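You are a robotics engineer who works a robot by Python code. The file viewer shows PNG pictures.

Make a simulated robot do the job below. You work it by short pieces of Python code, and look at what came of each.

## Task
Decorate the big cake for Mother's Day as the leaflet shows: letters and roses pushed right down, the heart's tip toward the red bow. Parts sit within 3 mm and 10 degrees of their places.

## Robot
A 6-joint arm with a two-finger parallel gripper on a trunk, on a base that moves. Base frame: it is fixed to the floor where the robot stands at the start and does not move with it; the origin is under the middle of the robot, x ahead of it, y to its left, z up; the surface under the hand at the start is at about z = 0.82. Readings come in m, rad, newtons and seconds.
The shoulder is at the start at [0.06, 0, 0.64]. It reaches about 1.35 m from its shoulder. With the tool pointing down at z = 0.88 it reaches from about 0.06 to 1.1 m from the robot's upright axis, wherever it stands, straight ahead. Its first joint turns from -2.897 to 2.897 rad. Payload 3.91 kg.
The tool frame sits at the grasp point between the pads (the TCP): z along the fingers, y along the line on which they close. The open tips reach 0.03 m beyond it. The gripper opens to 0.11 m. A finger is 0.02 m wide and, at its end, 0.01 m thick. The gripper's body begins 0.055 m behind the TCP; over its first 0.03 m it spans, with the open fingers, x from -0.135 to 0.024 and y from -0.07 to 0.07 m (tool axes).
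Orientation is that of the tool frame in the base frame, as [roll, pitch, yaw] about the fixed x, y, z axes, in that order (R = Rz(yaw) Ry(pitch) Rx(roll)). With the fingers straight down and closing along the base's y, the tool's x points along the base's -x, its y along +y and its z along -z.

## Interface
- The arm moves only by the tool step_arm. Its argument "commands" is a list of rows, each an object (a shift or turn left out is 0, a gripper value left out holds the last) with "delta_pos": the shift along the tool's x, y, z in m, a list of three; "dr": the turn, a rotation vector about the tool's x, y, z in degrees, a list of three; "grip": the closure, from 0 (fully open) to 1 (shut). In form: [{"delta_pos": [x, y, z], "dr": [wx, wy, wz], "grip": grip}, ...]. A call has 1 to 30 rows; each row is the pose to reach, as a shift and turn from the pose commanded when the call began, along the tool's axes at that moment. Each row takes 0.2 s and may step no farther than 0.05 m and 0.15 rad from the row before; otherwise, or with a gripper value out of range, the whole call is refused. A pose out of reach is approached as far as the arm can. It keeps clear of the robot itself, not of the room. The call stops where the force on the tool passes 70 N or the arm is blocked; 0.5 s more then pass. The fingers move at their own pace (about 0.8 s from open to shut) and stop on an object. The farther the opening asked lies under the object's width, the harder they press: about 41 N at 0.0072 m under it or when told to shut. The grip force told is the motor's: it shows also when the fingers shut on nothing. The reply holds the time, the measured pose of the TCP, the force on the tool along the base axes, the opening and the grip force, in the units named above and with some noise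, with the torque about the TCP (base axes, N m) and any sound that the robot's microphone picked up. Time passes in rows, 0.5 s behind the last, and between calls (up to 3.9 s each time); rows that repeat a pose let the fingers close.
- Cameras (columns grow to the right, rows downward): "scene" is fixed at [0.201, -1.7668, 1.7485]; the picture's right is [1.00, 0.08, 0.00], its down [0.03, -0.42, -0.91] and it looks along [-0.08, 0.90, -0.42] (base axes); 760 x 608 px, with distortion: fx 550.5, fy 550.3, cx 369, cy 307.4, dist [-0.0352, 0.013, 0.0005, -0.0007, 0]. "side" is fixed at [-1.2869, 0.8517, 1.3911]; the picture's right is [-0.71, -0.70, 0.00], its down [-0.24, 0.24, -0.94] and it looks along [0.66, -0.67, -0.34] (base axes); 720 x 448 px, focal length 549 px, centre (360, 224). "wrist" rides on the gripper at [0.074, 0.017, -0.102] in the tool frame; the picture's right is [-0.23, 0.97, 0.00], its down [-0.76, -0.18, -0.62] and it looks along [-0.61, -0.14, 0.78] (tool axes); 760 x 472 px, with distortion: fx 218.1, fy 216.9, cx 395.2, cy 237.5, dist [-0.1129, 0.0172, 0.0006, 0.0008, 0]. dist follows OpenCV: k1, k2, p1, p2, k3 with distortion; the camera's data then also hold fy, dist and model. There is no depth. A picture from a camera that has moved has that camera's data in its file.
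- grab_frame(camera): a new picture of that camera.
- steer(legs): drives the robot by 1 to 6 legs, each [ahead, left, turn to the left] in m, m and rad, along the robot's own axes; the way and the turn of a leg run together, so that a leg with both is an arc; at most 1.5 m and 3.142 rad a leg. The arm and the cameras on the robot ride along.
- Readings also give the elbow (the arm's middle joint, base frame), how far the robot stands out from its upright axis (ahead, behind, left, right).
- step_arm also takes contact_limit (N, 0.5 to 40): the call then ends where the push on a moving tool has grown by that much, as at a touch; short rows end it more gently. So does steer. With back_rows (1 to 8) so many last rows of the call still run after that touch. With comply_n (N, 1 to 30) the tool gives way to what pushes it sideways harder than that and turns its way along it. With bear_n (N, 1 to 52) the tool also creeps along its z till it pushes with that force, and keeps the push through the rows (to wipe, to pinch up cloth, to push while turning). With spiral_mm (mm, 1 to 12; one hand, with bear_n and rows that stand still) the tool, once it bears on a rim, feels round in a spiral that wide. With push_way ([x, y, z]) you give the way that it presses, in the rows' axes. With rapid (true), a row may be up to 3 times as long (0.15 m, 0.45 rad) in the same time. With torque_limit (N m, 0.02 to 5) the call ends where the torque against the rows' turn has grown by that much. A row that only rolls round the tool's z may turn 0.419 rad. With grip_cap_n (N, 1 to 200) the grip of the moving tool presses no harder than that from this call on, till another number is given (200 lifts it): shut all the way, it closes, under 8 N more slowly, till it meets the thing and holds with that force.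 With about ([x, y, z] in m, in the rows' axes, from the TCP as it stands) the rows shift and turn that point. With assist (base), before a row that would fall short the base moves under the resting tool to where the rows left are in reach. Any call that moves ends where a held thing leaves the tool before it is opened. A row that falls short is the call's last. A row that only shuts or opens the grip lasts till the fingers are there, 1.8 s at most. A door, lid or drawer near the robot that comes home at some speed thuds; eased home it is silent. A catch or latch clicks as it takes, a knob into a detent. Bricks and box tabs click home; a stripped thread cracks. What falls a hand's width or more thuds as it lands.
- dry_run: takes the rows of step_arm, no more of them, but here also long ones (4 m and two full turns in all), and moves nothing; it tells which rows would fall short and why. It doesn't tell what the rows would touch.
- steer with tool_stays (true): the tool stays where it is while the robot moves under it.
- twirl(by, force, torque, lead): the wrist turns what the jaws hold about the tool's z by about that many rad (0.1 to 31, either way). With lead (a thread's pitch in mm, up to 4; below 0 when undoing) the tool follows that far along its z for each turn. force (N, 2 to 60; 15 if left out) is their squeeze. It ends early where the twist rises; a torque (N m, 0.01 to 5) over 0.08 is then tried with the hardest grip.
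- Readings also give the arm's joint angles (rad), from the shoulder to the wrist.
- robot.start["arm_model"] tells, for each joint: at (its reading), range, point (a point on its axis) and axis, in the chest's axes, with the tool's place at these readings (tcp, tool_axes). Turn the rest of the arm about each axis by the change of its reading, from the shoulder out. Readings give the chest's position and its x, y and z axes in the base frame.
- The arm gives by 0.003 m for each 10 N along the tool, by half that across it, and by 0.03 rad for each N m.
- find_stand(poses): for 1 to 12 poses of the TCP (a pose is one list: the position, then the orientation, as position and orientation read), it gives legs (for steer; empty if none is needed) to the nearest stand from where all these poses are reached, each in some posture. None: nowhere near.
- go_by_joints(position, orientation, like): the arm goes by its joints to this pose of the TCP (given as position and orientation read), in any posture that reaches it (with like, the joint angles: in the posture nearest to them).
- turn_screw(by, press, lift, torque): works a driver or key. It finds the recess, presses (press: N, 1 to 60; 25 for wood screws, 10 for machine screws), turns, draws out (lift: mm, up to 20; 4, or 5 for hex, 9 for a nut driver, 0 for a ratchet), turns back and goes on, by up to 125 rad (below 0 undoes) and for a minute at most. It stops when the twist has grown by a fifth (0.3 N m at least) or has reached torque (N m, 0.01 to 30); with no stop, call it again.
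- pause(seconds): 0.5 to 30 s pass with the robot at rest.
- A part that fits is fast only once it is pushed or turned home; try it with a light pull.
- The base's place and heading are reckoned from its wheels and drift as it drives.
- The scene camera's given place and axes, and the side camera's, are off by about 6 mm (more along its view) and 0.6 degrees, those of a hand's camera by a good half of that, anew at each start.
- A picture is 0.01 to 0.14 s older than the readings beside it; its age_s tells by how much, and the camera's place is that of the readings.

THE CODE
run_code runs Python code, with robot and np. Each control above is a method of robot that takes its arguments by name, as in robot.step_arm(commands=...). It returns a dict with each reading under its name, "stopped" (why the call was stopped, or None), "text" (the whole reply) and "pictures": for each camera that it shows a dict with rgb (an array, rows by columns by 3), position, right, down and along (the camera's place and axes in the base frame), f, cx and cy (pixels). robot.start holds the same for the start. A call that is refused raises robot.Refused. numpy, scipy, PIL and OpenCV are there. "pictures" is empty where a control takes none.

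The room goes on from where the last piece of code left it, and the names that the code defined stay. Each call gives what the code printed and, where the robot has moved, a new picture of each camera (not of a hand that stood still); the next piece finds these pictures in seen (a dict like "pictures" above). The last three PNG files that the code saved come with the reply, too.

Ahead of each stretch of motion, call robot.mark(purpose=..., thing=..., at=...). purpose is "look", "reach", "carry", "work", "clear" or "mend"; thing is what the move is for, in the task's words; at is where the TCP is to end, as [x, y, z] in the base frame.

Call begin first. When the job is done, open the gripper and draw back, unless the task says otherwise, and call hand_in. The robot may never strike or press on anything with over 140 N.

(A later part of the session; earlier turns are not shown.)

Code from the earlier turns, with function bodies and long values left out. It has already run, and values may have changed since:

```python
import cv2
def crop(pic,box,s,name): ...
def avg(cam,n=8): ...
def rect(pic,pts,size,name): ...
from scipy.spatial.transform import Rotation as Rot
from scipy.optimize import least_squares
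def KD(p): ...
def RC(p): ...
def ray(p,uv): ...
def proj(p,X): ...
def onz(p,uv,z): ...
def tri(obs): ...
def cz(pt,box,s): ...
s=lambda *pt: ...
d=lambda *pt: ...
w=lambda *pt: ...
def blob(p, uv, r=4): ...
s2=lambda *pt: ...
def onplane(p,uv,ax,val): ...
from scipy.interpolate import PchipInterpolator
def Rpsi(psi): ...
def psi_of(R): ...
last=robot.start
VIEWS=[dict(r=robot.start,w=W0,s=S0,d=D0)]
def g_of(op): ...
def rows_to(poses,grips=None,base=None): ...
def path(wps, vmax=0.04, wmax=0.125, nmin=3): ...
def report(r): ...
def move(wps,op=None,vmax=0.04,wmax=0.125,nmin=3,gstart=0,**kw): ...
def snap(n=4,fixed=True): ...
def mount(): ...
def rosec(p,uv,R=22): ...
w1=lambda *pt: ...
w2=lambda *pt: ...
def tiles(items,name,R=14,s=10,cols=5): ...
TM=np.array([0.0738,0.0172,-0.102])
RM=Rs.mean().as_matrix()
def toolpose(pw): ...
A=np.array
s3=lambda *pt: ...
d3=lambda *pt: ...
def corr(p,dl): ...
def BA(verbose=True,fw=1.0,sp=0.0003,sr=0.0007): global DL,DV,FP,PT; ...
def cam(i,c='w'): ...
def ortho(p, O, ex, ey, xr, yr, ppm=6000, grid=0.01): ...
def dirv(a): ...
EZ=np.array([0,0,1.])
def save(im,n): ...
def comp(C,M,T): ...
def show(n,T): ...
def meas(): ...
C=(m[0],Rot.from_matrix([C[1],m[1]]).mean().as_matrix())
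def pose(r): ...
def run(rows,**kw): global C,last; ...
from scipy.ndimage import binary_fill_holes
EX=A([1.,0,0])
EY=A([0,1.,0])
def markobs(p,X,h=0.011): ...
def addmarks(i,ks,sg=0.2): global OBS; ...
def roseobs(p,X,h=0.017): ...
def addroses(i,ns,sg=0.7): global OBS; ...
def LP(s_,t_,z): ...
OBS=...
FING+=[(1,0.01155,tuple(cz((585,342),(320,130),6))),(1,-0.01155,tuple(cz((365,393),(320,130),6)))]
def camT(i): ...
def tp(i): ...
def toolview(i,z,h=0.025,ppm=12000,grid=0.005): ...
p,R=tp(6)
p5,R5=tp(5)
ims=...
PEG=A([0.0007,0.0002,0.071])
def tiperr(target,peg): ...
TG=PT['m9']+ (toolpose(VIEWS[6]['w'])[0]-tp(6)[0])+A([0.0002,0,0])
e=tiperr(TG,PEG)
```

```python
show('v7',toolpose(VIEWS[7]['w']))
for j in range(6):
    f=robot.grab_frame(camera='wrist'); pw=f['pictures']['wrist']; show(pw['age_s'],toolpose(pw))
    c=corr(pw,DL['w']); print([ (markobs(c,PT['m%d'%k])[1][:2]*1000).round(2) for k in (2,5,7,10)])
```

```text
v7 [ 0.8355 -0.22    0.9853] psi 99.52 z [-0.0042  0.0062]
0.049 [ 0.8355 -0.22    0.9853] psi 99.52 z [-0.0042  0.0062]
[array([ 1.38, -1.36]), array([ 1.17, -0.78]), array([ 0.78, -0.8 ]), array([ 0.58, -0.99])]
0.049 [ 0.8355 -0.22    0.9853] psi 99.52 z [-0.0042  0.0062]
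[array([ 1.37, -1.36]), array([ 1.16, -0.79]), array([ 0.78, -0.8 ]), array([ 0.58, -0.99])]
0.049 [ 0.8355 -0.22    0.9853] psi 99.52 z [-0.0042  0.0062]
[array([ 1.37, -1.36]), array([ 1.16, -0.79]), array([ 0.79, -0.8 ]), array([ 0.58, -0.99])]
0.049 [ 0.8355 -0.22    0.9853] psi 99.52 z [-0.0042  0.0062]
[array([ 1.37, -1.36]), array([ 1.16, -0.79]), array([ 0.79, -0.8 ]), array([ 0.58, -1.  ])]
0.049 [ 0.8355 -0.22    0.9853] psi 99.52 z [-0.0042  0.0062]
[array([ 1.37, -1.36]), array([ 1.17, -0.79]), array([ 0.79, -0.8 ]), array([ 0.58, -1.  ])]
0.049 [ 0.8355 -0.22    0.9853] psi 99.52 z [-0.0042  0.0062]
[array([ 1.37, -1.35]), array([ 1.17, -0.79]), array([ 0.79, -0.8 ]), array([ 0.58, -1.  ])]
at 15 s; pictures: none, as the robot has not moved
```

```python
BA(sp=0.0007,sr=0.001)
for n in PT:
    if n[0] in 'mMc': print(n,PT[n])
for i in (6,7):
    p,R=tp(i); show(i,(p,R)); print('slot in tool',R.T@(PT['m9']-p))
print(C[0],VIEWS[6]['r']['position'],VIEWS[7]['r']['position'])
```

```text
0 w 23 rms 0.17 max 0.58 P1
1 w 23 rms 0.13 max 0.47 P1
2 w 13 rms 0.15 max 0.59 Y3
0 s 23 rms 0.14 max 0.34 m2
0 d 13 rms 0.26 max 1.02 c1
6 w 9 rms 0.03 max 0.08 m10
3 w 8 rms 0.32 max 1.16 Y3
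5 w 5 rms 0.25 max 0.45 Y3
7 w 8 rms 0.02 max 0.05 m1
fing [-0.2  0.1  0.2 -0.4 -0.3  0.3  0.2  0.6 -0.3  0.2  0.9 -0.4 -1.1  0.7  0.3 -0.7]
cost 36.30865633263612 DLw [-0.0038 -0.0009  0.0054 -0.0064  0.0002 -0.0066] sd [0.0003 0.0005 0.0007 0.0016 0.0016 0.0017] FP [0.0095 0.0298]
0 [ 0.0008 -0.0011  0.0001  0.0002  0.0005 -0.0009]
1 [ 0.0002  0.0002 -0.0004 -0.0001 -0.0001  0.0002]
2 [ 0.0004  0.0002  0.0001 -0.0001  0.      0.0004]
3 [-0.0001  0.     -0.0005  0.      0.0002 -0.0001]
5 [-0.0004 -0.0004  0.      0.0001 -0.0001 -0.0002]
6 [-0.0008 -0.0013 -0.0001  0.0003 -0.0006  0.0001]
7 [ 0.0001  0.0004 -0.0003 -0.0002  0.0001 -0.    ]
Ma [0.7919 0.0286 0.8992]
Mb [0.7996 0.0301 0.9   ]
Mc [0.7848 0.0637 0.8986]
Md [0.7929 0.0656 0.8976]
c1 [0.5554 0.1087 0.8532]
c2 [ 0.5981 -0.1032  0.8522]
c4 [0.8001 0.1563 0.8558]
m0 [ 0.7871 -0.1598  0.9093]
m1 [ 0.748  -0.1632  0.9093]
m10 [ 0.8436 -0.2627  0.9093]
m2 [ 0.7165 -0.1866  0.9093]
m3 [ 0.7018 -0.2229  0.9094]
m4 [ 0.7082 -0.2615  0.9094]
m5 [ 0.7339 -0.291   0.9093]
m6 [ 0.7711 -0.303   0.9093]
m7 [ 0.8092 -0.2937  0.9092]
m8 [ 0.8298 -0.178   0.9094]
m9 [ 0.8364 -0.2203  0.9093]
6 [ 0.8381 -0.2204  0.996 ] psi 99.56 z [-0.0042  0.0054]
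slot in tool [0.0001 0.0014 0.0867]
7 [ 0.8354 -0.2199  0.9857] psi 99.53 z [-0.0042  0.0064]
slot in tool [ 0.0012 -0.0011  0.0764]
[ 0.8363 -0.2216  0.9851] [0.8381, -0.221, 0.996] [0.8347, -0.2195, 0.9861]
at 15 s; pictures: none, as the robot has not moved
```

```python
robot.mark(purpose='work',thing='letter O',at=[0.8364,-0.2203,0.954])
rows=[{'delta_pos':[0.0005,-0.0011,z]} for z in (0.002,0.004,0.007,0.011,0.016,0.021,0.026,0.029,0.031,0.033,0.035,0.036)]
run(rows,contact_limit=7)
v=snap(); crop(v['w'],(320,90,500,270),5,'a.png')
crop(v['d'],(140,110,220,185),10,'b.png');crop(v['s'],(570,295,640,365),10,'c.png')
```

```text
t 18.3 p [ 0.8368 -0.2205  0.9524] err mm [-0.7  1.5  3.3] psi 99.57 z [-0.0046  0.005 ] F [0.2, -0.1, 3.7] T [-0.03, -0.02, -0.02] op 0.0077 gf 18.8 stop stopped in row 12: the force on the tool changed by as much as was asked; the commanded pose now lies on the row's line, as far along as the tool got
   > stopped in row 12: the force on the tool changed by as much as was asked; the commanded pose now lies on the row's line, as far along as the tool got
view 8
at 18 s; pictures: scene, wrist, side, a.png, b.png, c.png
```

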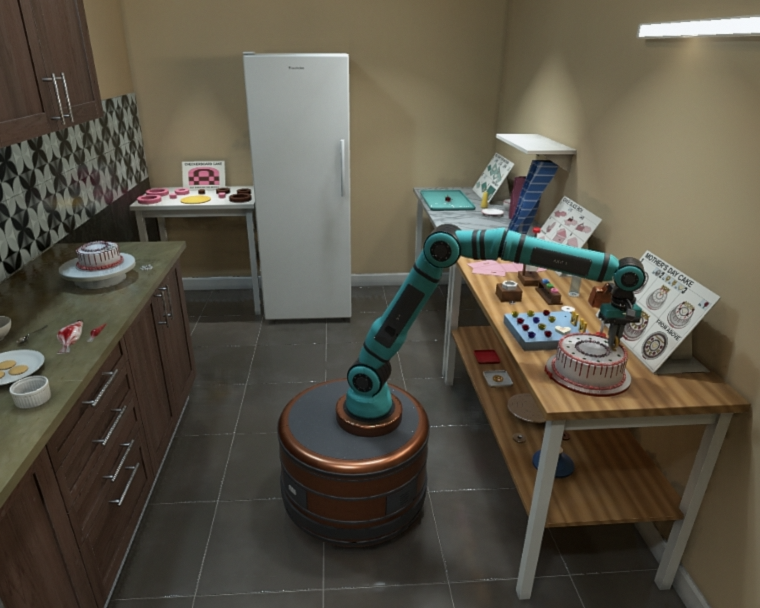

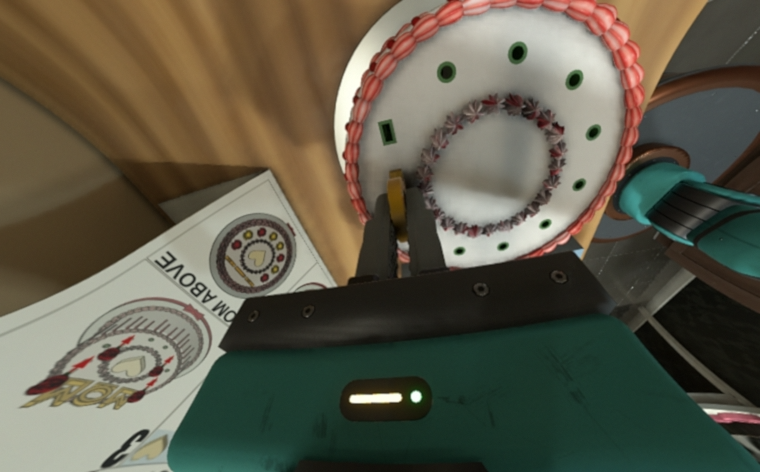

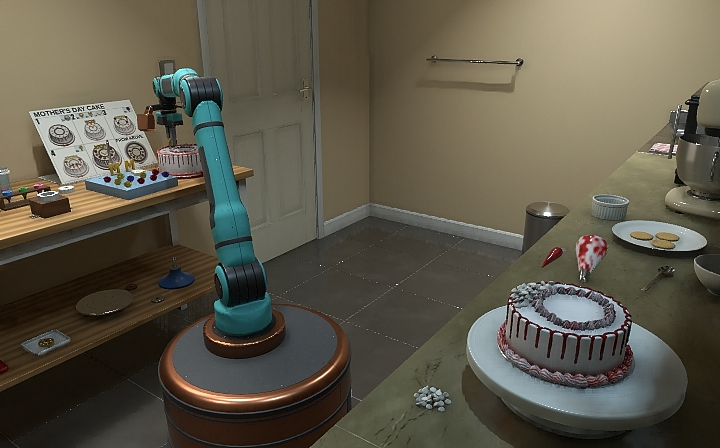

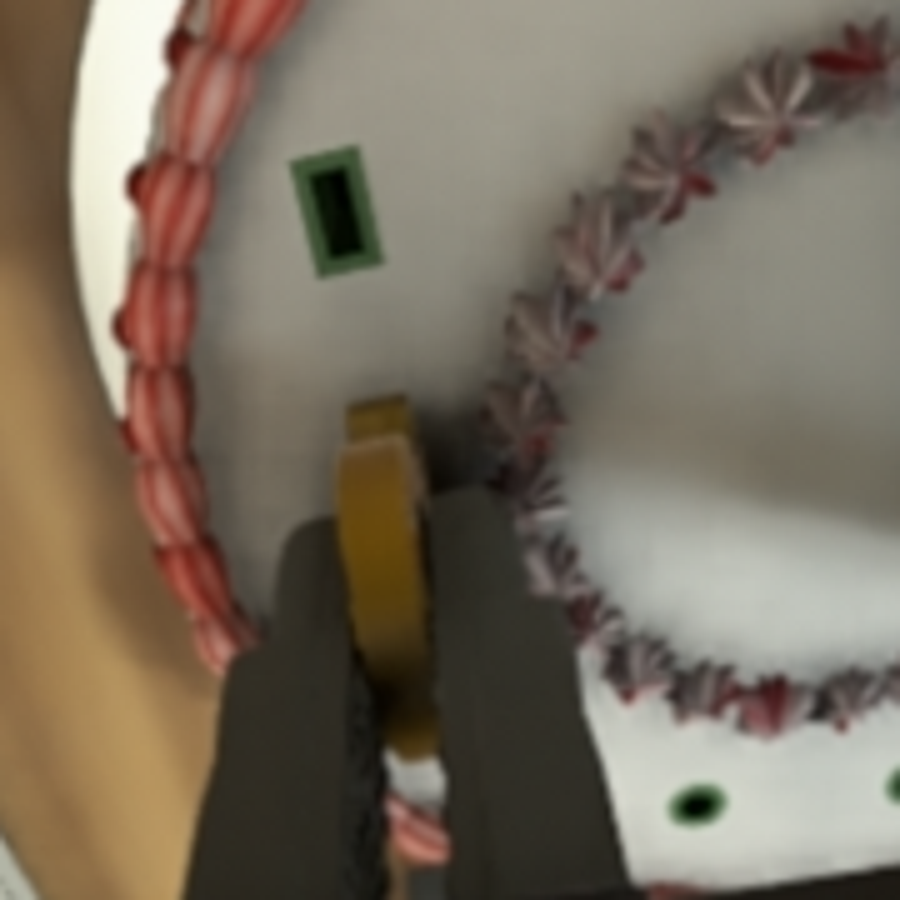

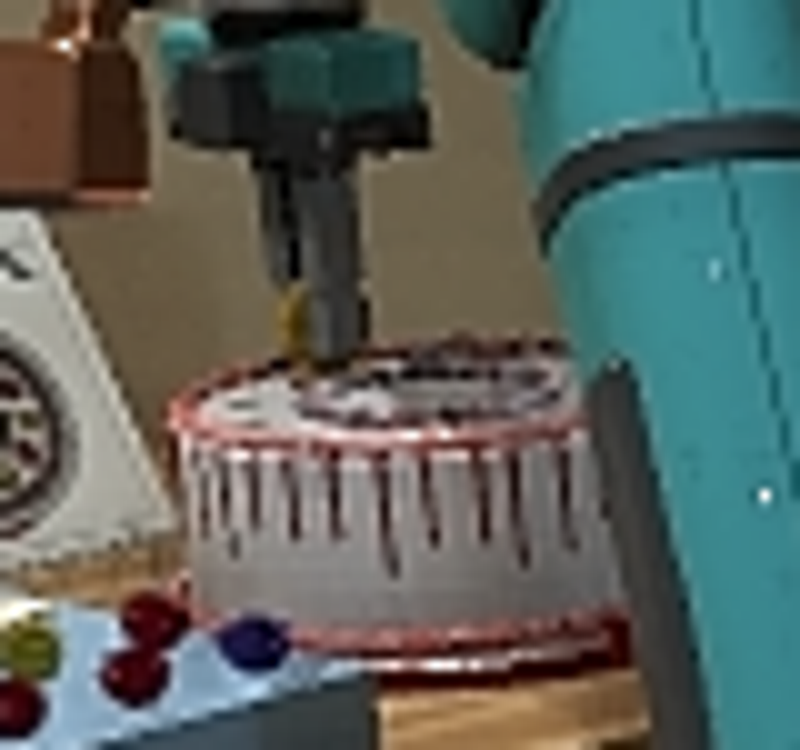

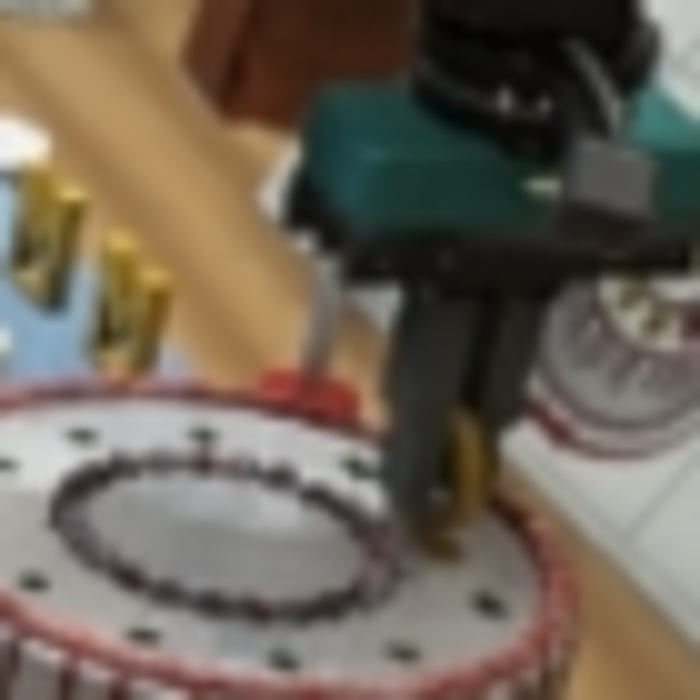

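```python
addmarks(8,[0,1,2,3,4,5,6,7,10])
BA(sp=0.0007,sr=0.001,verbose=False)
print(DL['w'],PT['m9'],PT['c4'],PT['c1'],PT['c2'])
for i in (3,4,7,8):
    p,R=tp(i); show(i,(p,R)); print('slot in tool',R.T@(PT['m9']-p))
print(last['position'])
ims=[ortho(camT(i),[0.0189,0,0],EY,-EZ,(-0.012,0.012),(-0.052,-0.025),20000,0.005) for i in (4,5,8)]
save(np.hstack(ims),'a.png')
```

```text
8 0 [ 0.64 -2.32] 75
8 1 [ 1.36 -2.13] 77
8 2 [ 1.78 -1.58] 78
8 3 [ 2.04 -1.01] 79
8 4 [ 1.89 -0.29] 82
8 5 [1.4  0.28] 86
8 6 [0.81 0.52] 88
8 7 [0.14 0.21] 83
8 10 [-0.45 -0.3 ] 118
[-0.0038 -0.0009  0.0054 -0.0065  0.0004 -0.0061] [ 0.8363 -0.2204  0.9087] [0.8001 0.1564 0.8556] [0.5552 0.1088 0.853 ] [ 0.5979 -0.103   0.8518]
3 [0.7803 0.1106 0.8992] psi 101.43 z [-0.0006 -0.0026]
slot in tool [ 0.3355  0.0108 -0.0087]
4 [0.7792 0.1108 0.8986] psi 101.37 z [-0.0025 -0.0038]
slot in tool [ 0.3359  0.0093 -0.009 ]
7 [ 0.8354 -0.2199  0.9853] psi 99.52 z [-0.0042  0.0063]
slot in tool [ 0.0011 -0.0011  0.0765]
8 [ 0.8371 -0.2208  0.9544] psi 99.58 z [-0.0045  0.0054]
slot in tool [-0.0003  0.0005  0.0456]
[0.8373, -0.2208, 0.9537]
at 18 s; pictures: a.png
```

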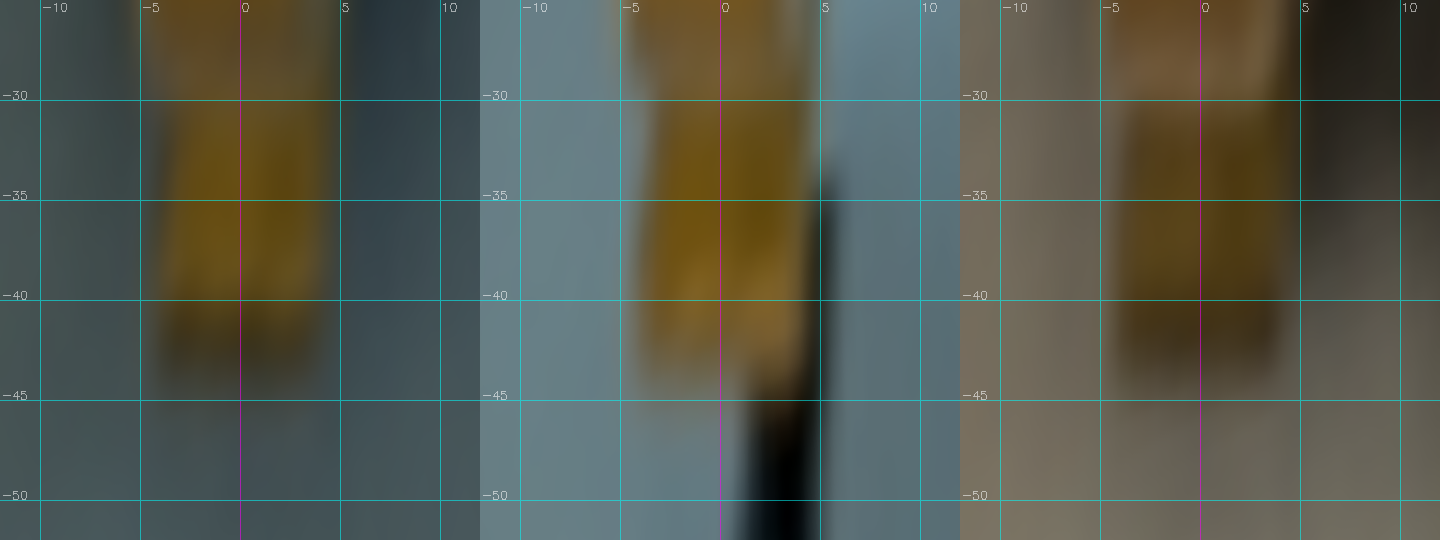

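```python
C=(tp(8)[0],C[1])
def locate(i,ks,sp=0.001,sr=0.001,iters=2,verbose=True):
    if i<0: i+=len(VIEWS)
    for it in range(iters):
        ob=[(k,markobs(cam(i),PT['m%d'%k])) for k in ks]; ob=[(k,o) for k,o in ob if o is not None and (62<o[2]<100 if k<8 else 95<o[2]<135)]
        X=A([PT['m%d'%k] for k,o in ob]); U=A([o[0] for k,o in ob])
        f=lambda x: np.r_[((proj(corr(VIEWS[i]['w'],DL['w']+x),X)-U)/0.15).ravel(),x/([sp]*3+[sr]*3)]
        sol=least_squares(f,np.zeros(6),x_scale=0.001,loss='soft_l1'); DV[i]=sol.x
    if verbose: print('located on',[k for k,o in ob],'max px %.2f'%(np.abs(sol.fun[:-6]).max()*0.15),DV[i])
    return tp(i)
run([{'delta_pos':[0,0,z]} for z in (0.0015,0.0028,0.0028)])
v=snap(fixed=False); p,R=locate(-1,[0,1,2,3,4,5,6,7,10]); print(p,'slot in tool',R.T@(PT['m9']-p))
```

```text
t 18.9 p [ 0.8367 -0.2202  0.9512] err mm [-0.4  0.6 -0.4] psi 99.53 z [-0.0052  0.0063] F [-0.4, -0.3, 2.3] T [-0.04, 0.01, -0.02] op 0.0079 gf 19.1 stop None
view 9
located on [0, 1, 2, 3, 4, 5, 6, 7, 10] max px 0.13 [-0.      0.0016 -0.0027  0.0004  0.0001 -0.0008]
[ 0.8367 -0.2207  0.9542] slot in tool [-0.0001  0.0002  0.0455]
at 19 s; pictures: scene, wrist, side
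```

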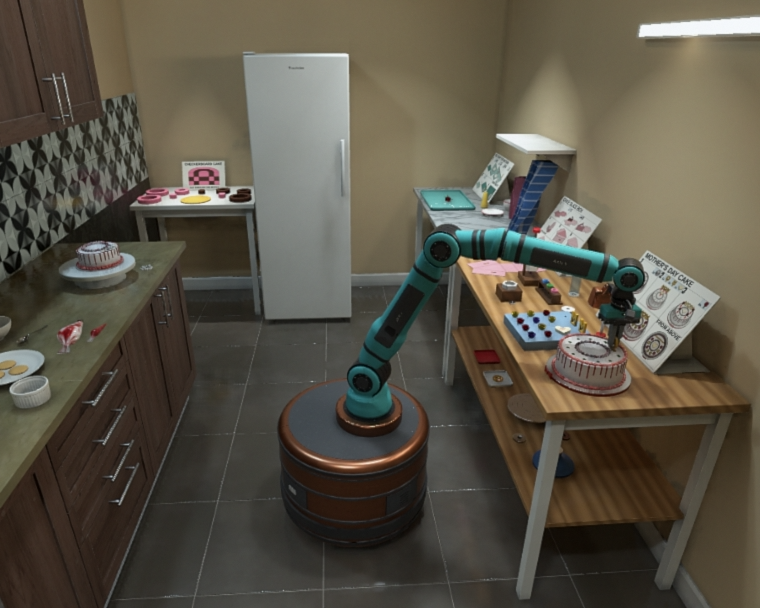

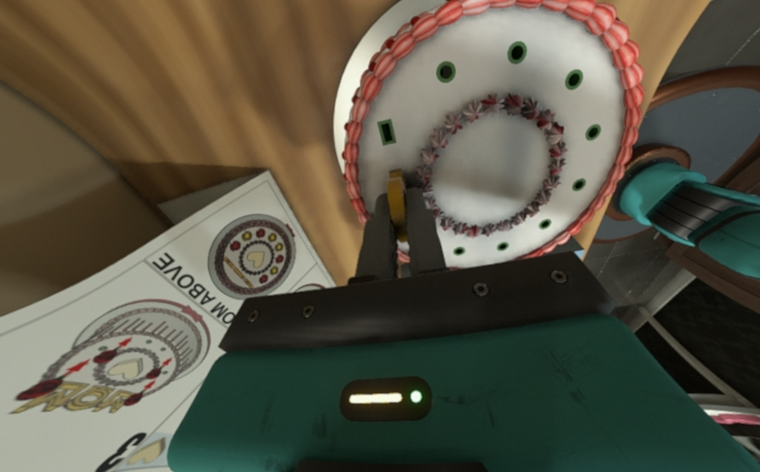

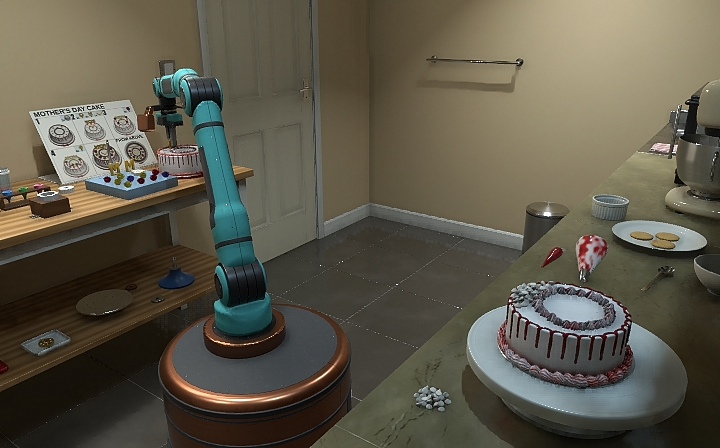

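```python
def run(rows,**kw):
    global last,C
    r=robot.step_arm(commands=rows,**kw); last=r
    e=rows[-1]; m=meas(); pm=(m[0]*2+A(r['position']))/3
    C=(C[0]+C[1]@A(e.get('delta_pos',[0,0,0]),float),C[1]@Rot.from_rotvec(np.radians(e.get('dr',[0,0,0]))).as_matrix())
    print('t',r['clock'],'p',pm,'err mm',((pm-C[0])*1000).round(1),'psi %.2f'%psi_of(m[1]),'z',m[1][:2,2],'F',r['force'],'T',r['torque'],'op',r['opening'],'gf',r['grip_force'])
    std=('clock','position','orientation','force:','torque','opening','grip_force','joint','elbow','robot x','stands','chest')
    for l in r['text'].splitlines():
        if not l.startswith(std): print('   >',l)
    if r['stopped'] or 'bear_n' in kw: C=(A([C[0][0],C[0][1],pm[2]]),C[1])
    return r
def path(wps,vmax=0.04,wmax=0.125,nmin=3,ein=2.5,eout=2.5):
    p,R=C
    Ps=np.array([p]+[np.array(a,float) for a,b in wps])
    rv=np.array([np.zeros(3)]+[Rot.from_matrix(b@R.T).as_rotvec() for a,b in wps])
    seg=np.maximum(np.linalg.norm(np.diff(Ps,axis=0),axis=1)/vmax,np.linalg.norm(np.diff(rv,axis=0),axis=1)/wmax)+1e-6
    t=np.r_[0,np.cumsum(seg)]
    f=PchipInterpolator(t,np.c_[Ps,rv]); tt=np.linspace(0,t[-1],600); Y=f(tt)
    c=np.r_[0,np.cumsum(np.maximum(np.linalg.norm(np.diff(Y[:,:3],axis=0),axis=1)/vmax,np.linalg.norm(np.diff(Y[:,3:],axis=0),axis=1)/wmax)+1e-9)]
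    n=nmin
    while True:
        k=np.arange(n); v=np.minimum(1,np.minimum((k+0.8)/ein,(n-k-0.5)/eout))
        if v.sum()>=c[-1]: break
        n+=1
    Y=f(np.interp(np.cumsum(v)/v.sum()*c[-1],c,tt))
    return [(y[:3],Rot.from_rotvec(y[3:]).as_matrix()@R) for y in Y]
def move(wps,op=None,vmax=0.04,wmax=0.125,nmin=3,gstart=0,ein=2.5,eout=2.5,**kw):
    ps=path(wps,vmax,wmax,nmin,ein,eout); gr=None
    if op is not None: gr=[g_of(op) if i>=gstart else None for i in range(len(ps))]
    return run(rows_to(ps,gr),**kw)
def at(p,z): return A([p[0],p[1],z])
robot.mark(purpose='clear',thing='letter O',at=at(C[0],1.0).tolist())
run([{'grip':g_of(0.023)}])
LM1=A([0.7923,0.0470,0.8985]); LM2=LM1-0.065*dirv(101.4)
robot.mark(purpose='reach',thing='letter M',at=LM1.tolist())
move([(at(C[0],0.995),C[1]),([0.81,-0.10,1.01],Rpsi(100.5)),(at(LM1,0.96),Rpsi(101.4)),(LM1,Rpsi(101.4))],ein=5,eout=6)
v=snap(); crop(v['w'],(320,130,480,290),5,'a.png')
save(np.vstack([ortho(cam(-1),[0.7925,0.0525,z],dirv(101.4),dirv(191.4),(-0.1,0.05),(-0.025,0.025),8000) for z in (0.8987,0.8537)]),'b.png')
crop(v['d'],(100,110,220,195),10,'c.png')
```

```text
t 19.6 p [ 0.8364 -0.2206  0.9485] err mm [-0.7  0.2 -3. ] psi 99.67 z [0.0022 0.006 ] F [-0.6, -1.6, 0.0] T [0.0, 0.01, -0.04] op 0.0229 gf 0.0
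   > mean force: [-0.42, -0.12, 1.39]
t 23.9 p [0.7921 0.0473 0.8955] err mm [-0.2  0.3 -3. ] psi 101.38 z [0.001 0.004] F [0.0, -0.8, -0.3] T [0.01, 0.01, -0.04] op 0.0229 gf 0.1
view 10
at 24 s; pictures: scene, wrist, side, a.png, b.png, c.png
```

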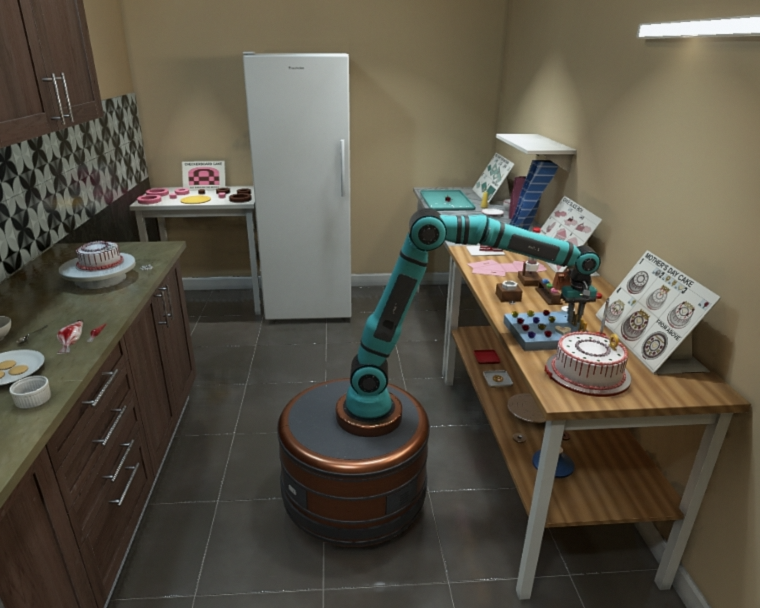

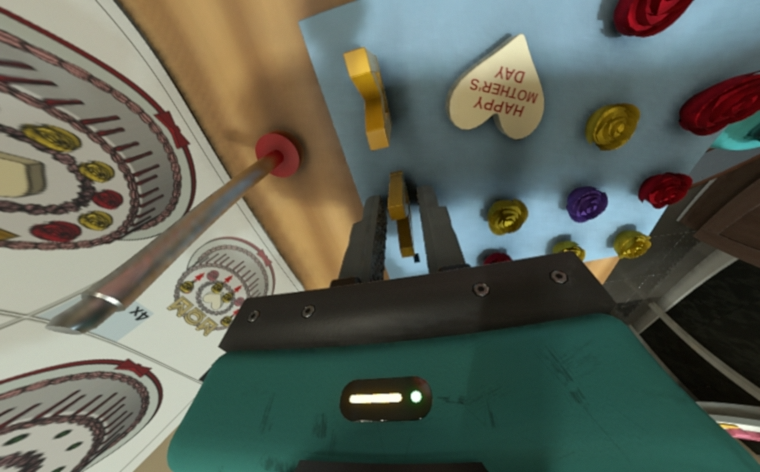

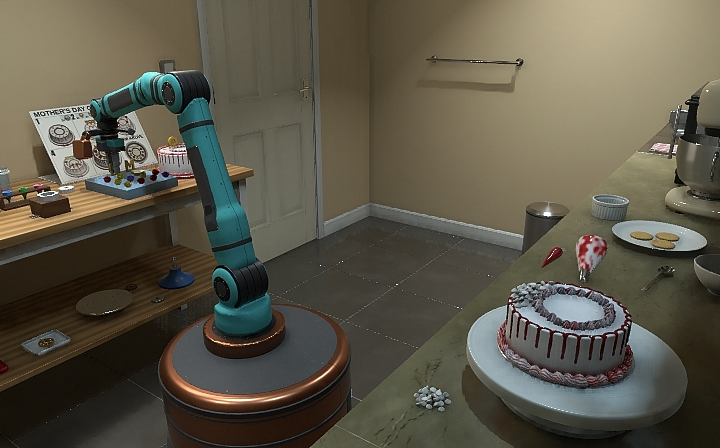

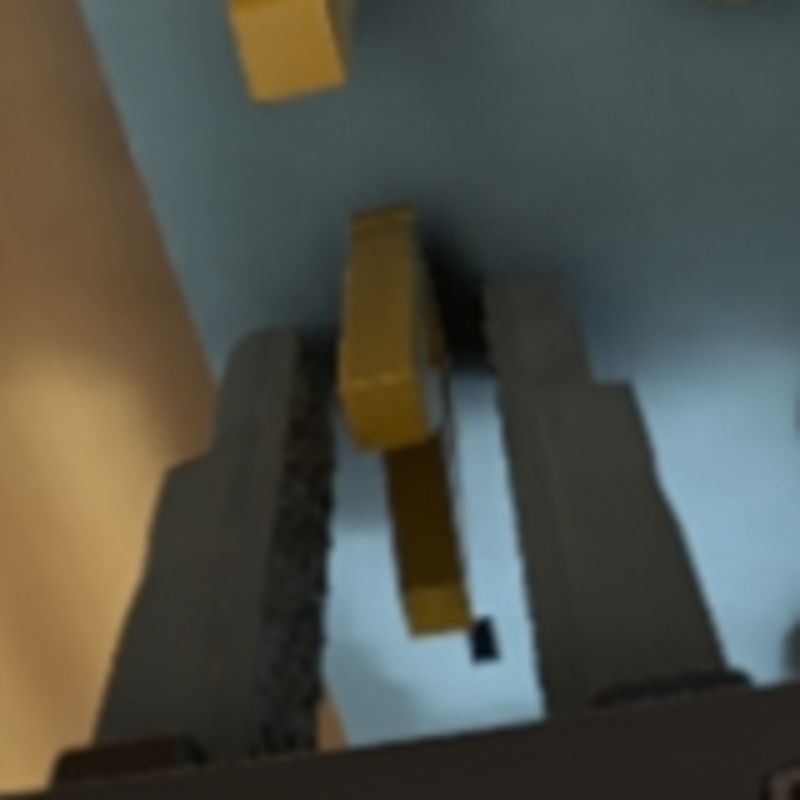

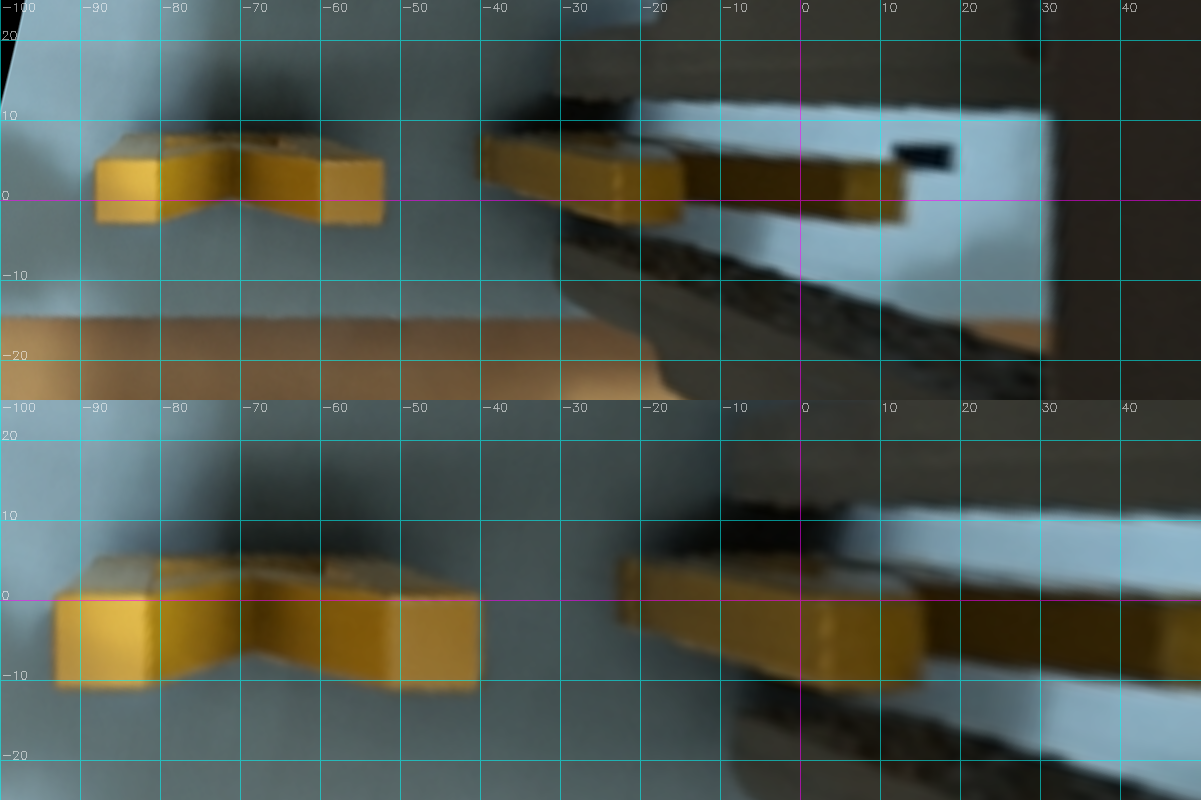

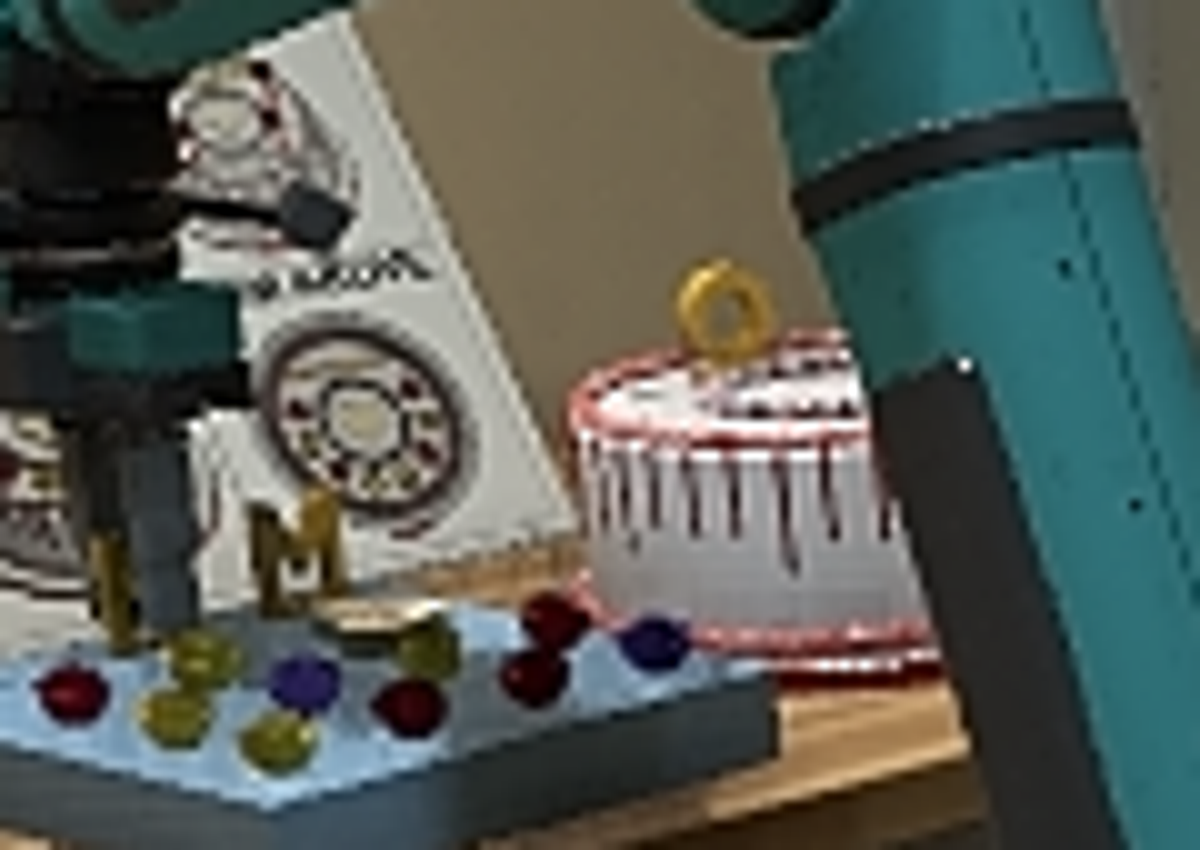

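```python
C=(C[0]+[0,0,-0.003],C[1])
for n,b in [('Ma',(-23.0,5.2)),('Mb',(-23.0,-3.0)),('Mc',(13.2,5.2)),('Md',(13.2,-3.0))]:
    OBS+=[(10,'w',n,proj(cam(10),LP(*b,0.8987)),0.4)]
OBS+=[(10,'w','c3',A([299.0,21.5]),0.8)]
addroses(10,['Y4','Y2','P2'],1.0)
BA(sp=0.0007,sr=0.001,verbose=False)
print(DL['w'],DV[10])
for n in PT: print(n,PT[n])
HC=A([0.738,-0.017,0.862])
save(np.vstack([np.hstack([ortho(cam(i),at(HC,z),EX,EY,(-0.035,0.035),(-0.035,0.035),5500) for i in (1,2,5,10)]) for z in (0.862,0.868)]),'a.png')
M8=A([PT['m%d'%k] for k in range(8)])
sol=least_squares(lambda x: np.linalg.norm(M8[:,:2]-x[:2],axis=1)-x[2],[0.77,-0.23,0.07]); print(sol.x,sol.fun)
ZC=M8[:,2].mean(); CC=at(sol.x,ZC)
dd=sum(M8[k]-M8[7-k] for k in range(4))+PT['m8']-PT['m10']; CA=np.degrees(np.arctan2(dd[1],dd[0]))-90; print(CA)
save(np.hstack([ortho(cam(i),CC,EX,EY,(-0.115,0.115),(-0.115,0.115),3300) for i in (1,8)]),'b.png')
crop(VIEWS[10]['w'],(430,0,760,280),4,'c.png')
```

```text
10 Y4 [ 0.5  0.3 -0.1] 26.7
10 Y2 [0.1 0.9 0. ] 26.7
10 P2 [0.3 0.6 0.1] 24.6
[-0.0038 -0.0009  0.0054 -0.0064  0.0004 -0.0064] [-0.     -0.0004 -0.0005  0.0002  0.     -0.0001]
Ma [0.792  0.0287 0.8983]
Mb [0.7999 0.0302 0.8984]
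Mc [0.7848 0.0638 0.8989]
Md [0.7928 0.0654 0.8988]
P1 [ 0.6219 -0.0694  0.8652]
P2 [0.6593 0.0477 0.8651]
R1 [ 0.6108 -0.0167  0.8651]
R2 [0.6012 0.0346 0.8653]
R3 [ 0.6798 -0.0582  0.865 ]
R4 [0.7082 0.111  0.865 ]
Y1 [0.5901 0.0879 0.8653]
Y2 [ 0.6694 -0.0055  0.8654]
Y3 [0.6485 0.0991 0.865 ]
Y4 [0.7174 0.0586 0.8652]
c1 [0.555  0.109  0.8528]
c2 [ 0.5978 -0.103   0.8517]
c3 [ 0.8421 -0.053   0.8527]
c4 [0.8002 0.1566 0.8554]
m0 [ 0.787  -0.1597  0.9086]
m1 [ 0.7478 -0.1631  0.9087]
m10 [ 0.8436 -0.2627  0.9087]
m2 [ 0.7163 -0.1866  0.9087]
m3 [ 0.7016 -0.2229  0.9087]
m4 [ 0.708  -0.2615  0.9087]
m5 [ 0.7337 -0.291   0.9087]
m6 [ 0.771  -0.303   0.9087]
m7 [ 0.8091 -0.2938  0.9086]
m8 [ 0.8297 -0.1779  0.9087]
m9 [ 0.8363 -0.2203  0.9086]
[ 0.7735 -0.2308  0.0723] [-0.      0.     -0.0001  0.      0.0001 -0.0001 -0.      0.0001]
9.389451512871261
at 24 s; pictures: a.png, b.png, c.png
```

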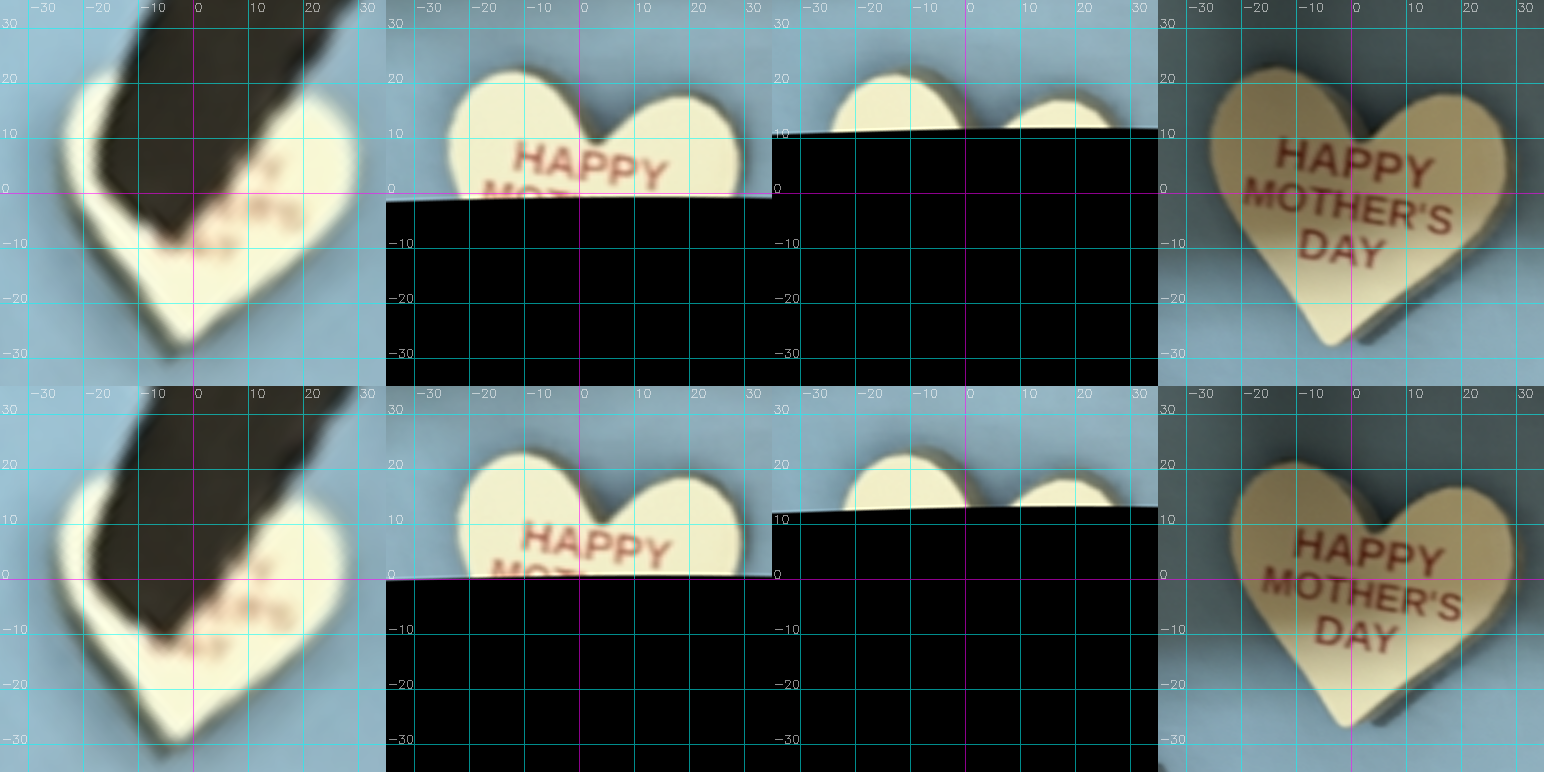

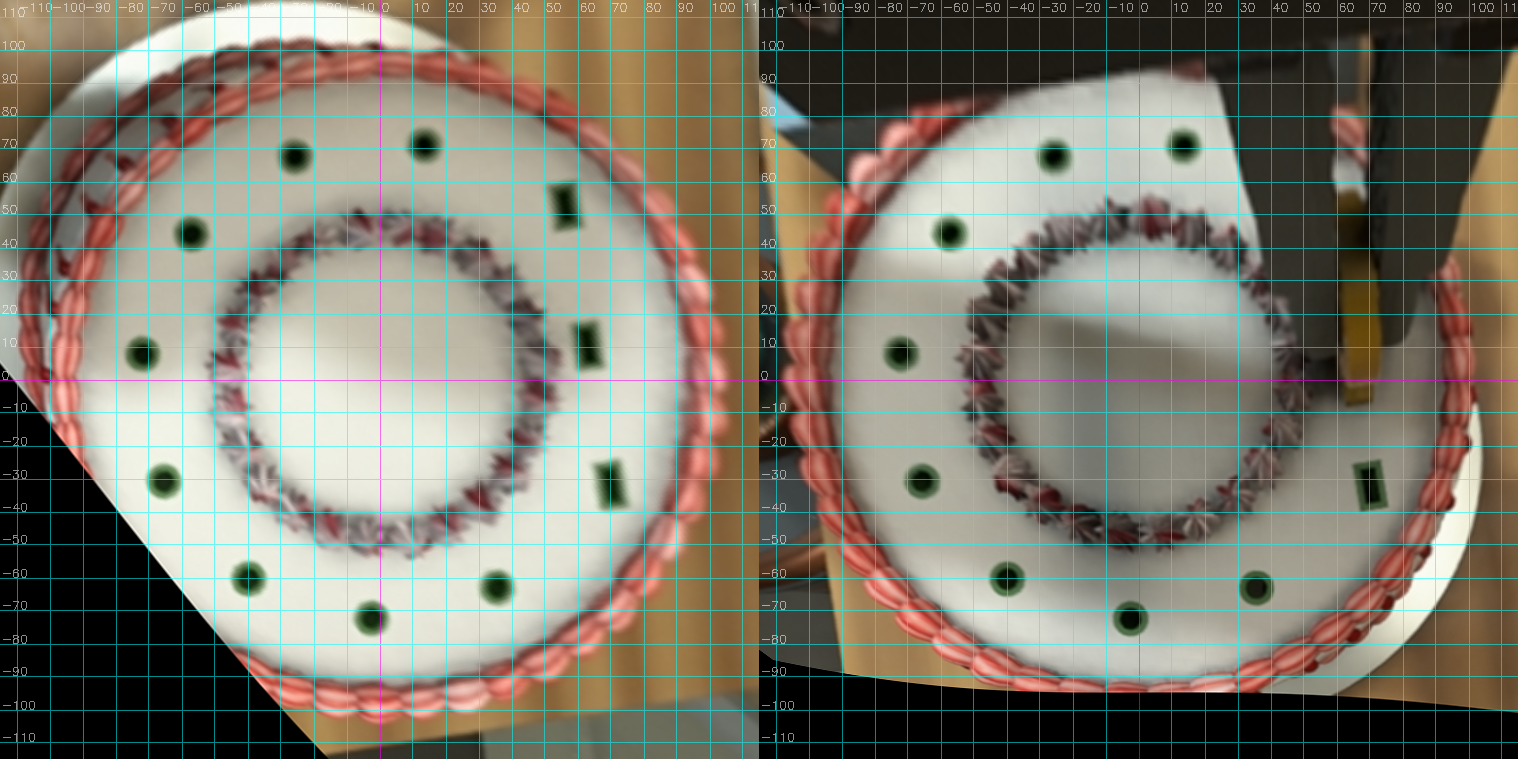

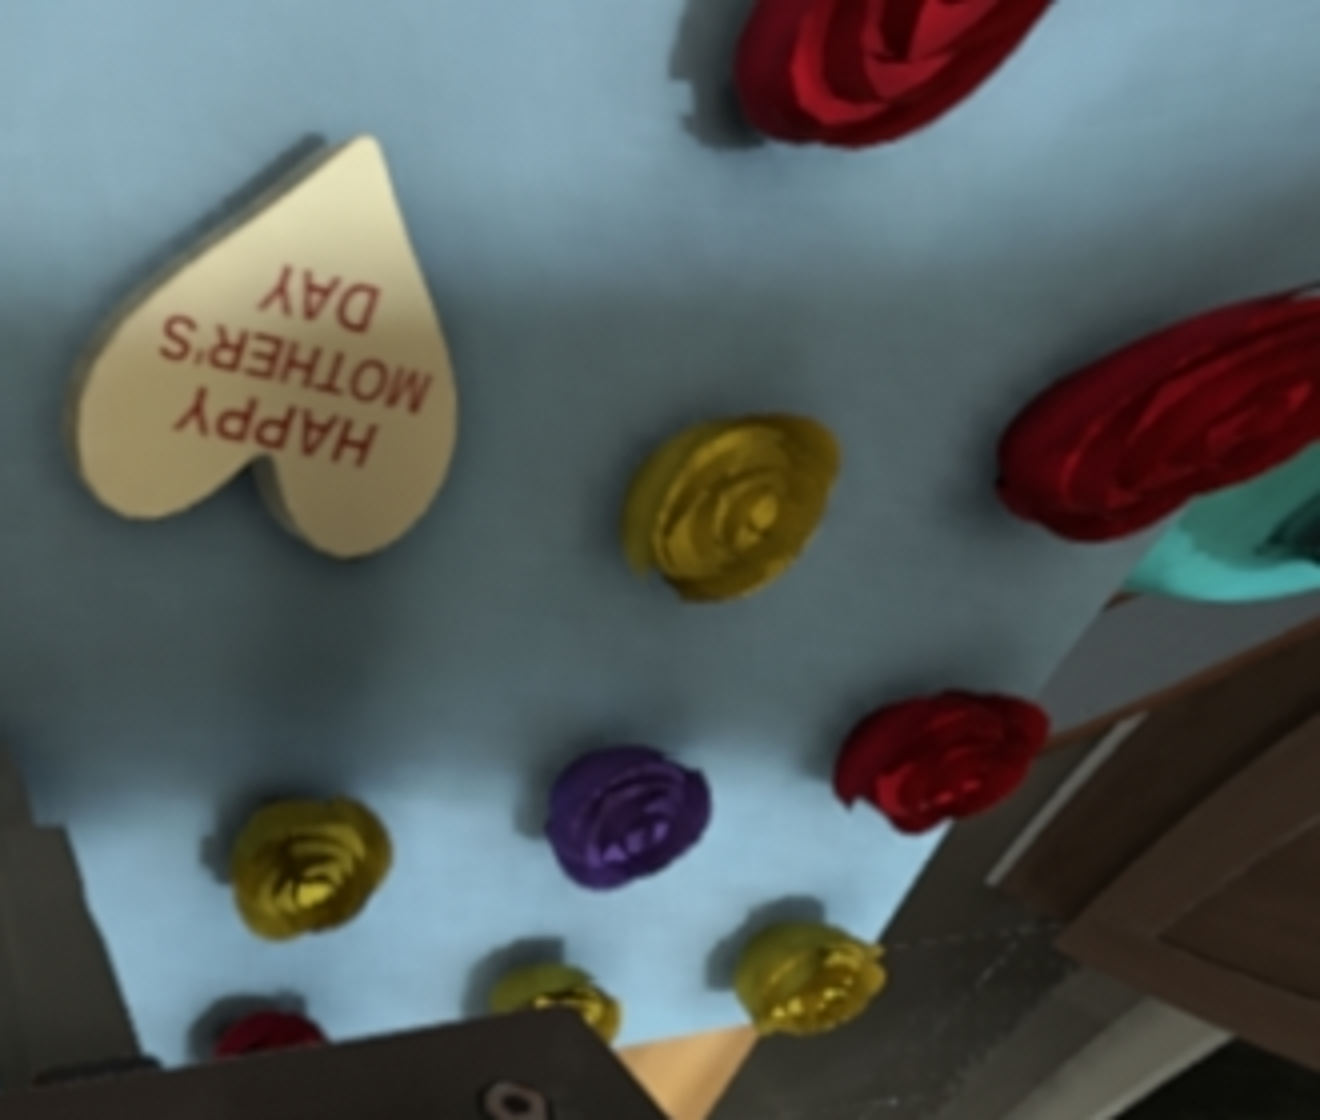

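```python
run([{'grip':1.0}],grip_cap_n=20)
T=PT['m10']
robot.mark(purpose='carry',thing='letter M',at=at(T,0.951).tolist())
RL=Rpsi(CA+90)
move([(at(C[0],0.945),C[1]),([0.80,-0.02,1.015],Rpsi(101)),([0.835,-0.22,1.042],RL),(at(T,1.022),RL),(at(T,0.984),RL)],ein=6,eout=6)
v=snap(); p,R=locate(-1,[0,1,2,3,4,5,6,7]); print(p,'slot in tool',R.T@(T-p))
i=len(VIEWS)-1
save(np.hstack([toolview(i,-0.003),toolview(i,0.042)]),'a.png')
crop(v['d'],(140,100,230,185),10,'b.png')
```

```text
t 25.3 p [0.7922 0.0456 0.8957] err mm [-0.1 -1.4  0.2] psi 101.37 z [-0.0023  0.0017] F [0.0, -0.3, 0.8] T [-0.02, 0.0, -0.01] op 0.0075 gf 30.0
   > mean force: [-0.35, -0.13, 0.0]
t 29.7 p [ 0.8435 -0.2636  0.9828] err mm [-0.1 -0.9 -1.2] psi 99.34 z [-0.0032 -0.0023] F [0.3, -0.3, -1.1] T [0.0, -0.01, -0.01] op 0.0075 gf 30.2
view 11
located on [0, 1, 2, 3, 4, 5, 6, 7] max px 0.11 [ 0.0003 -0.0004  0.0011 -0.      0.0003 -0.0005]
[ 0.8438 -0.2635  0.9818] slot in tool [-0.001  -0.0002  0.0732]
at 30 s; pictures: scene, wrist, side, a.png, b.png
```

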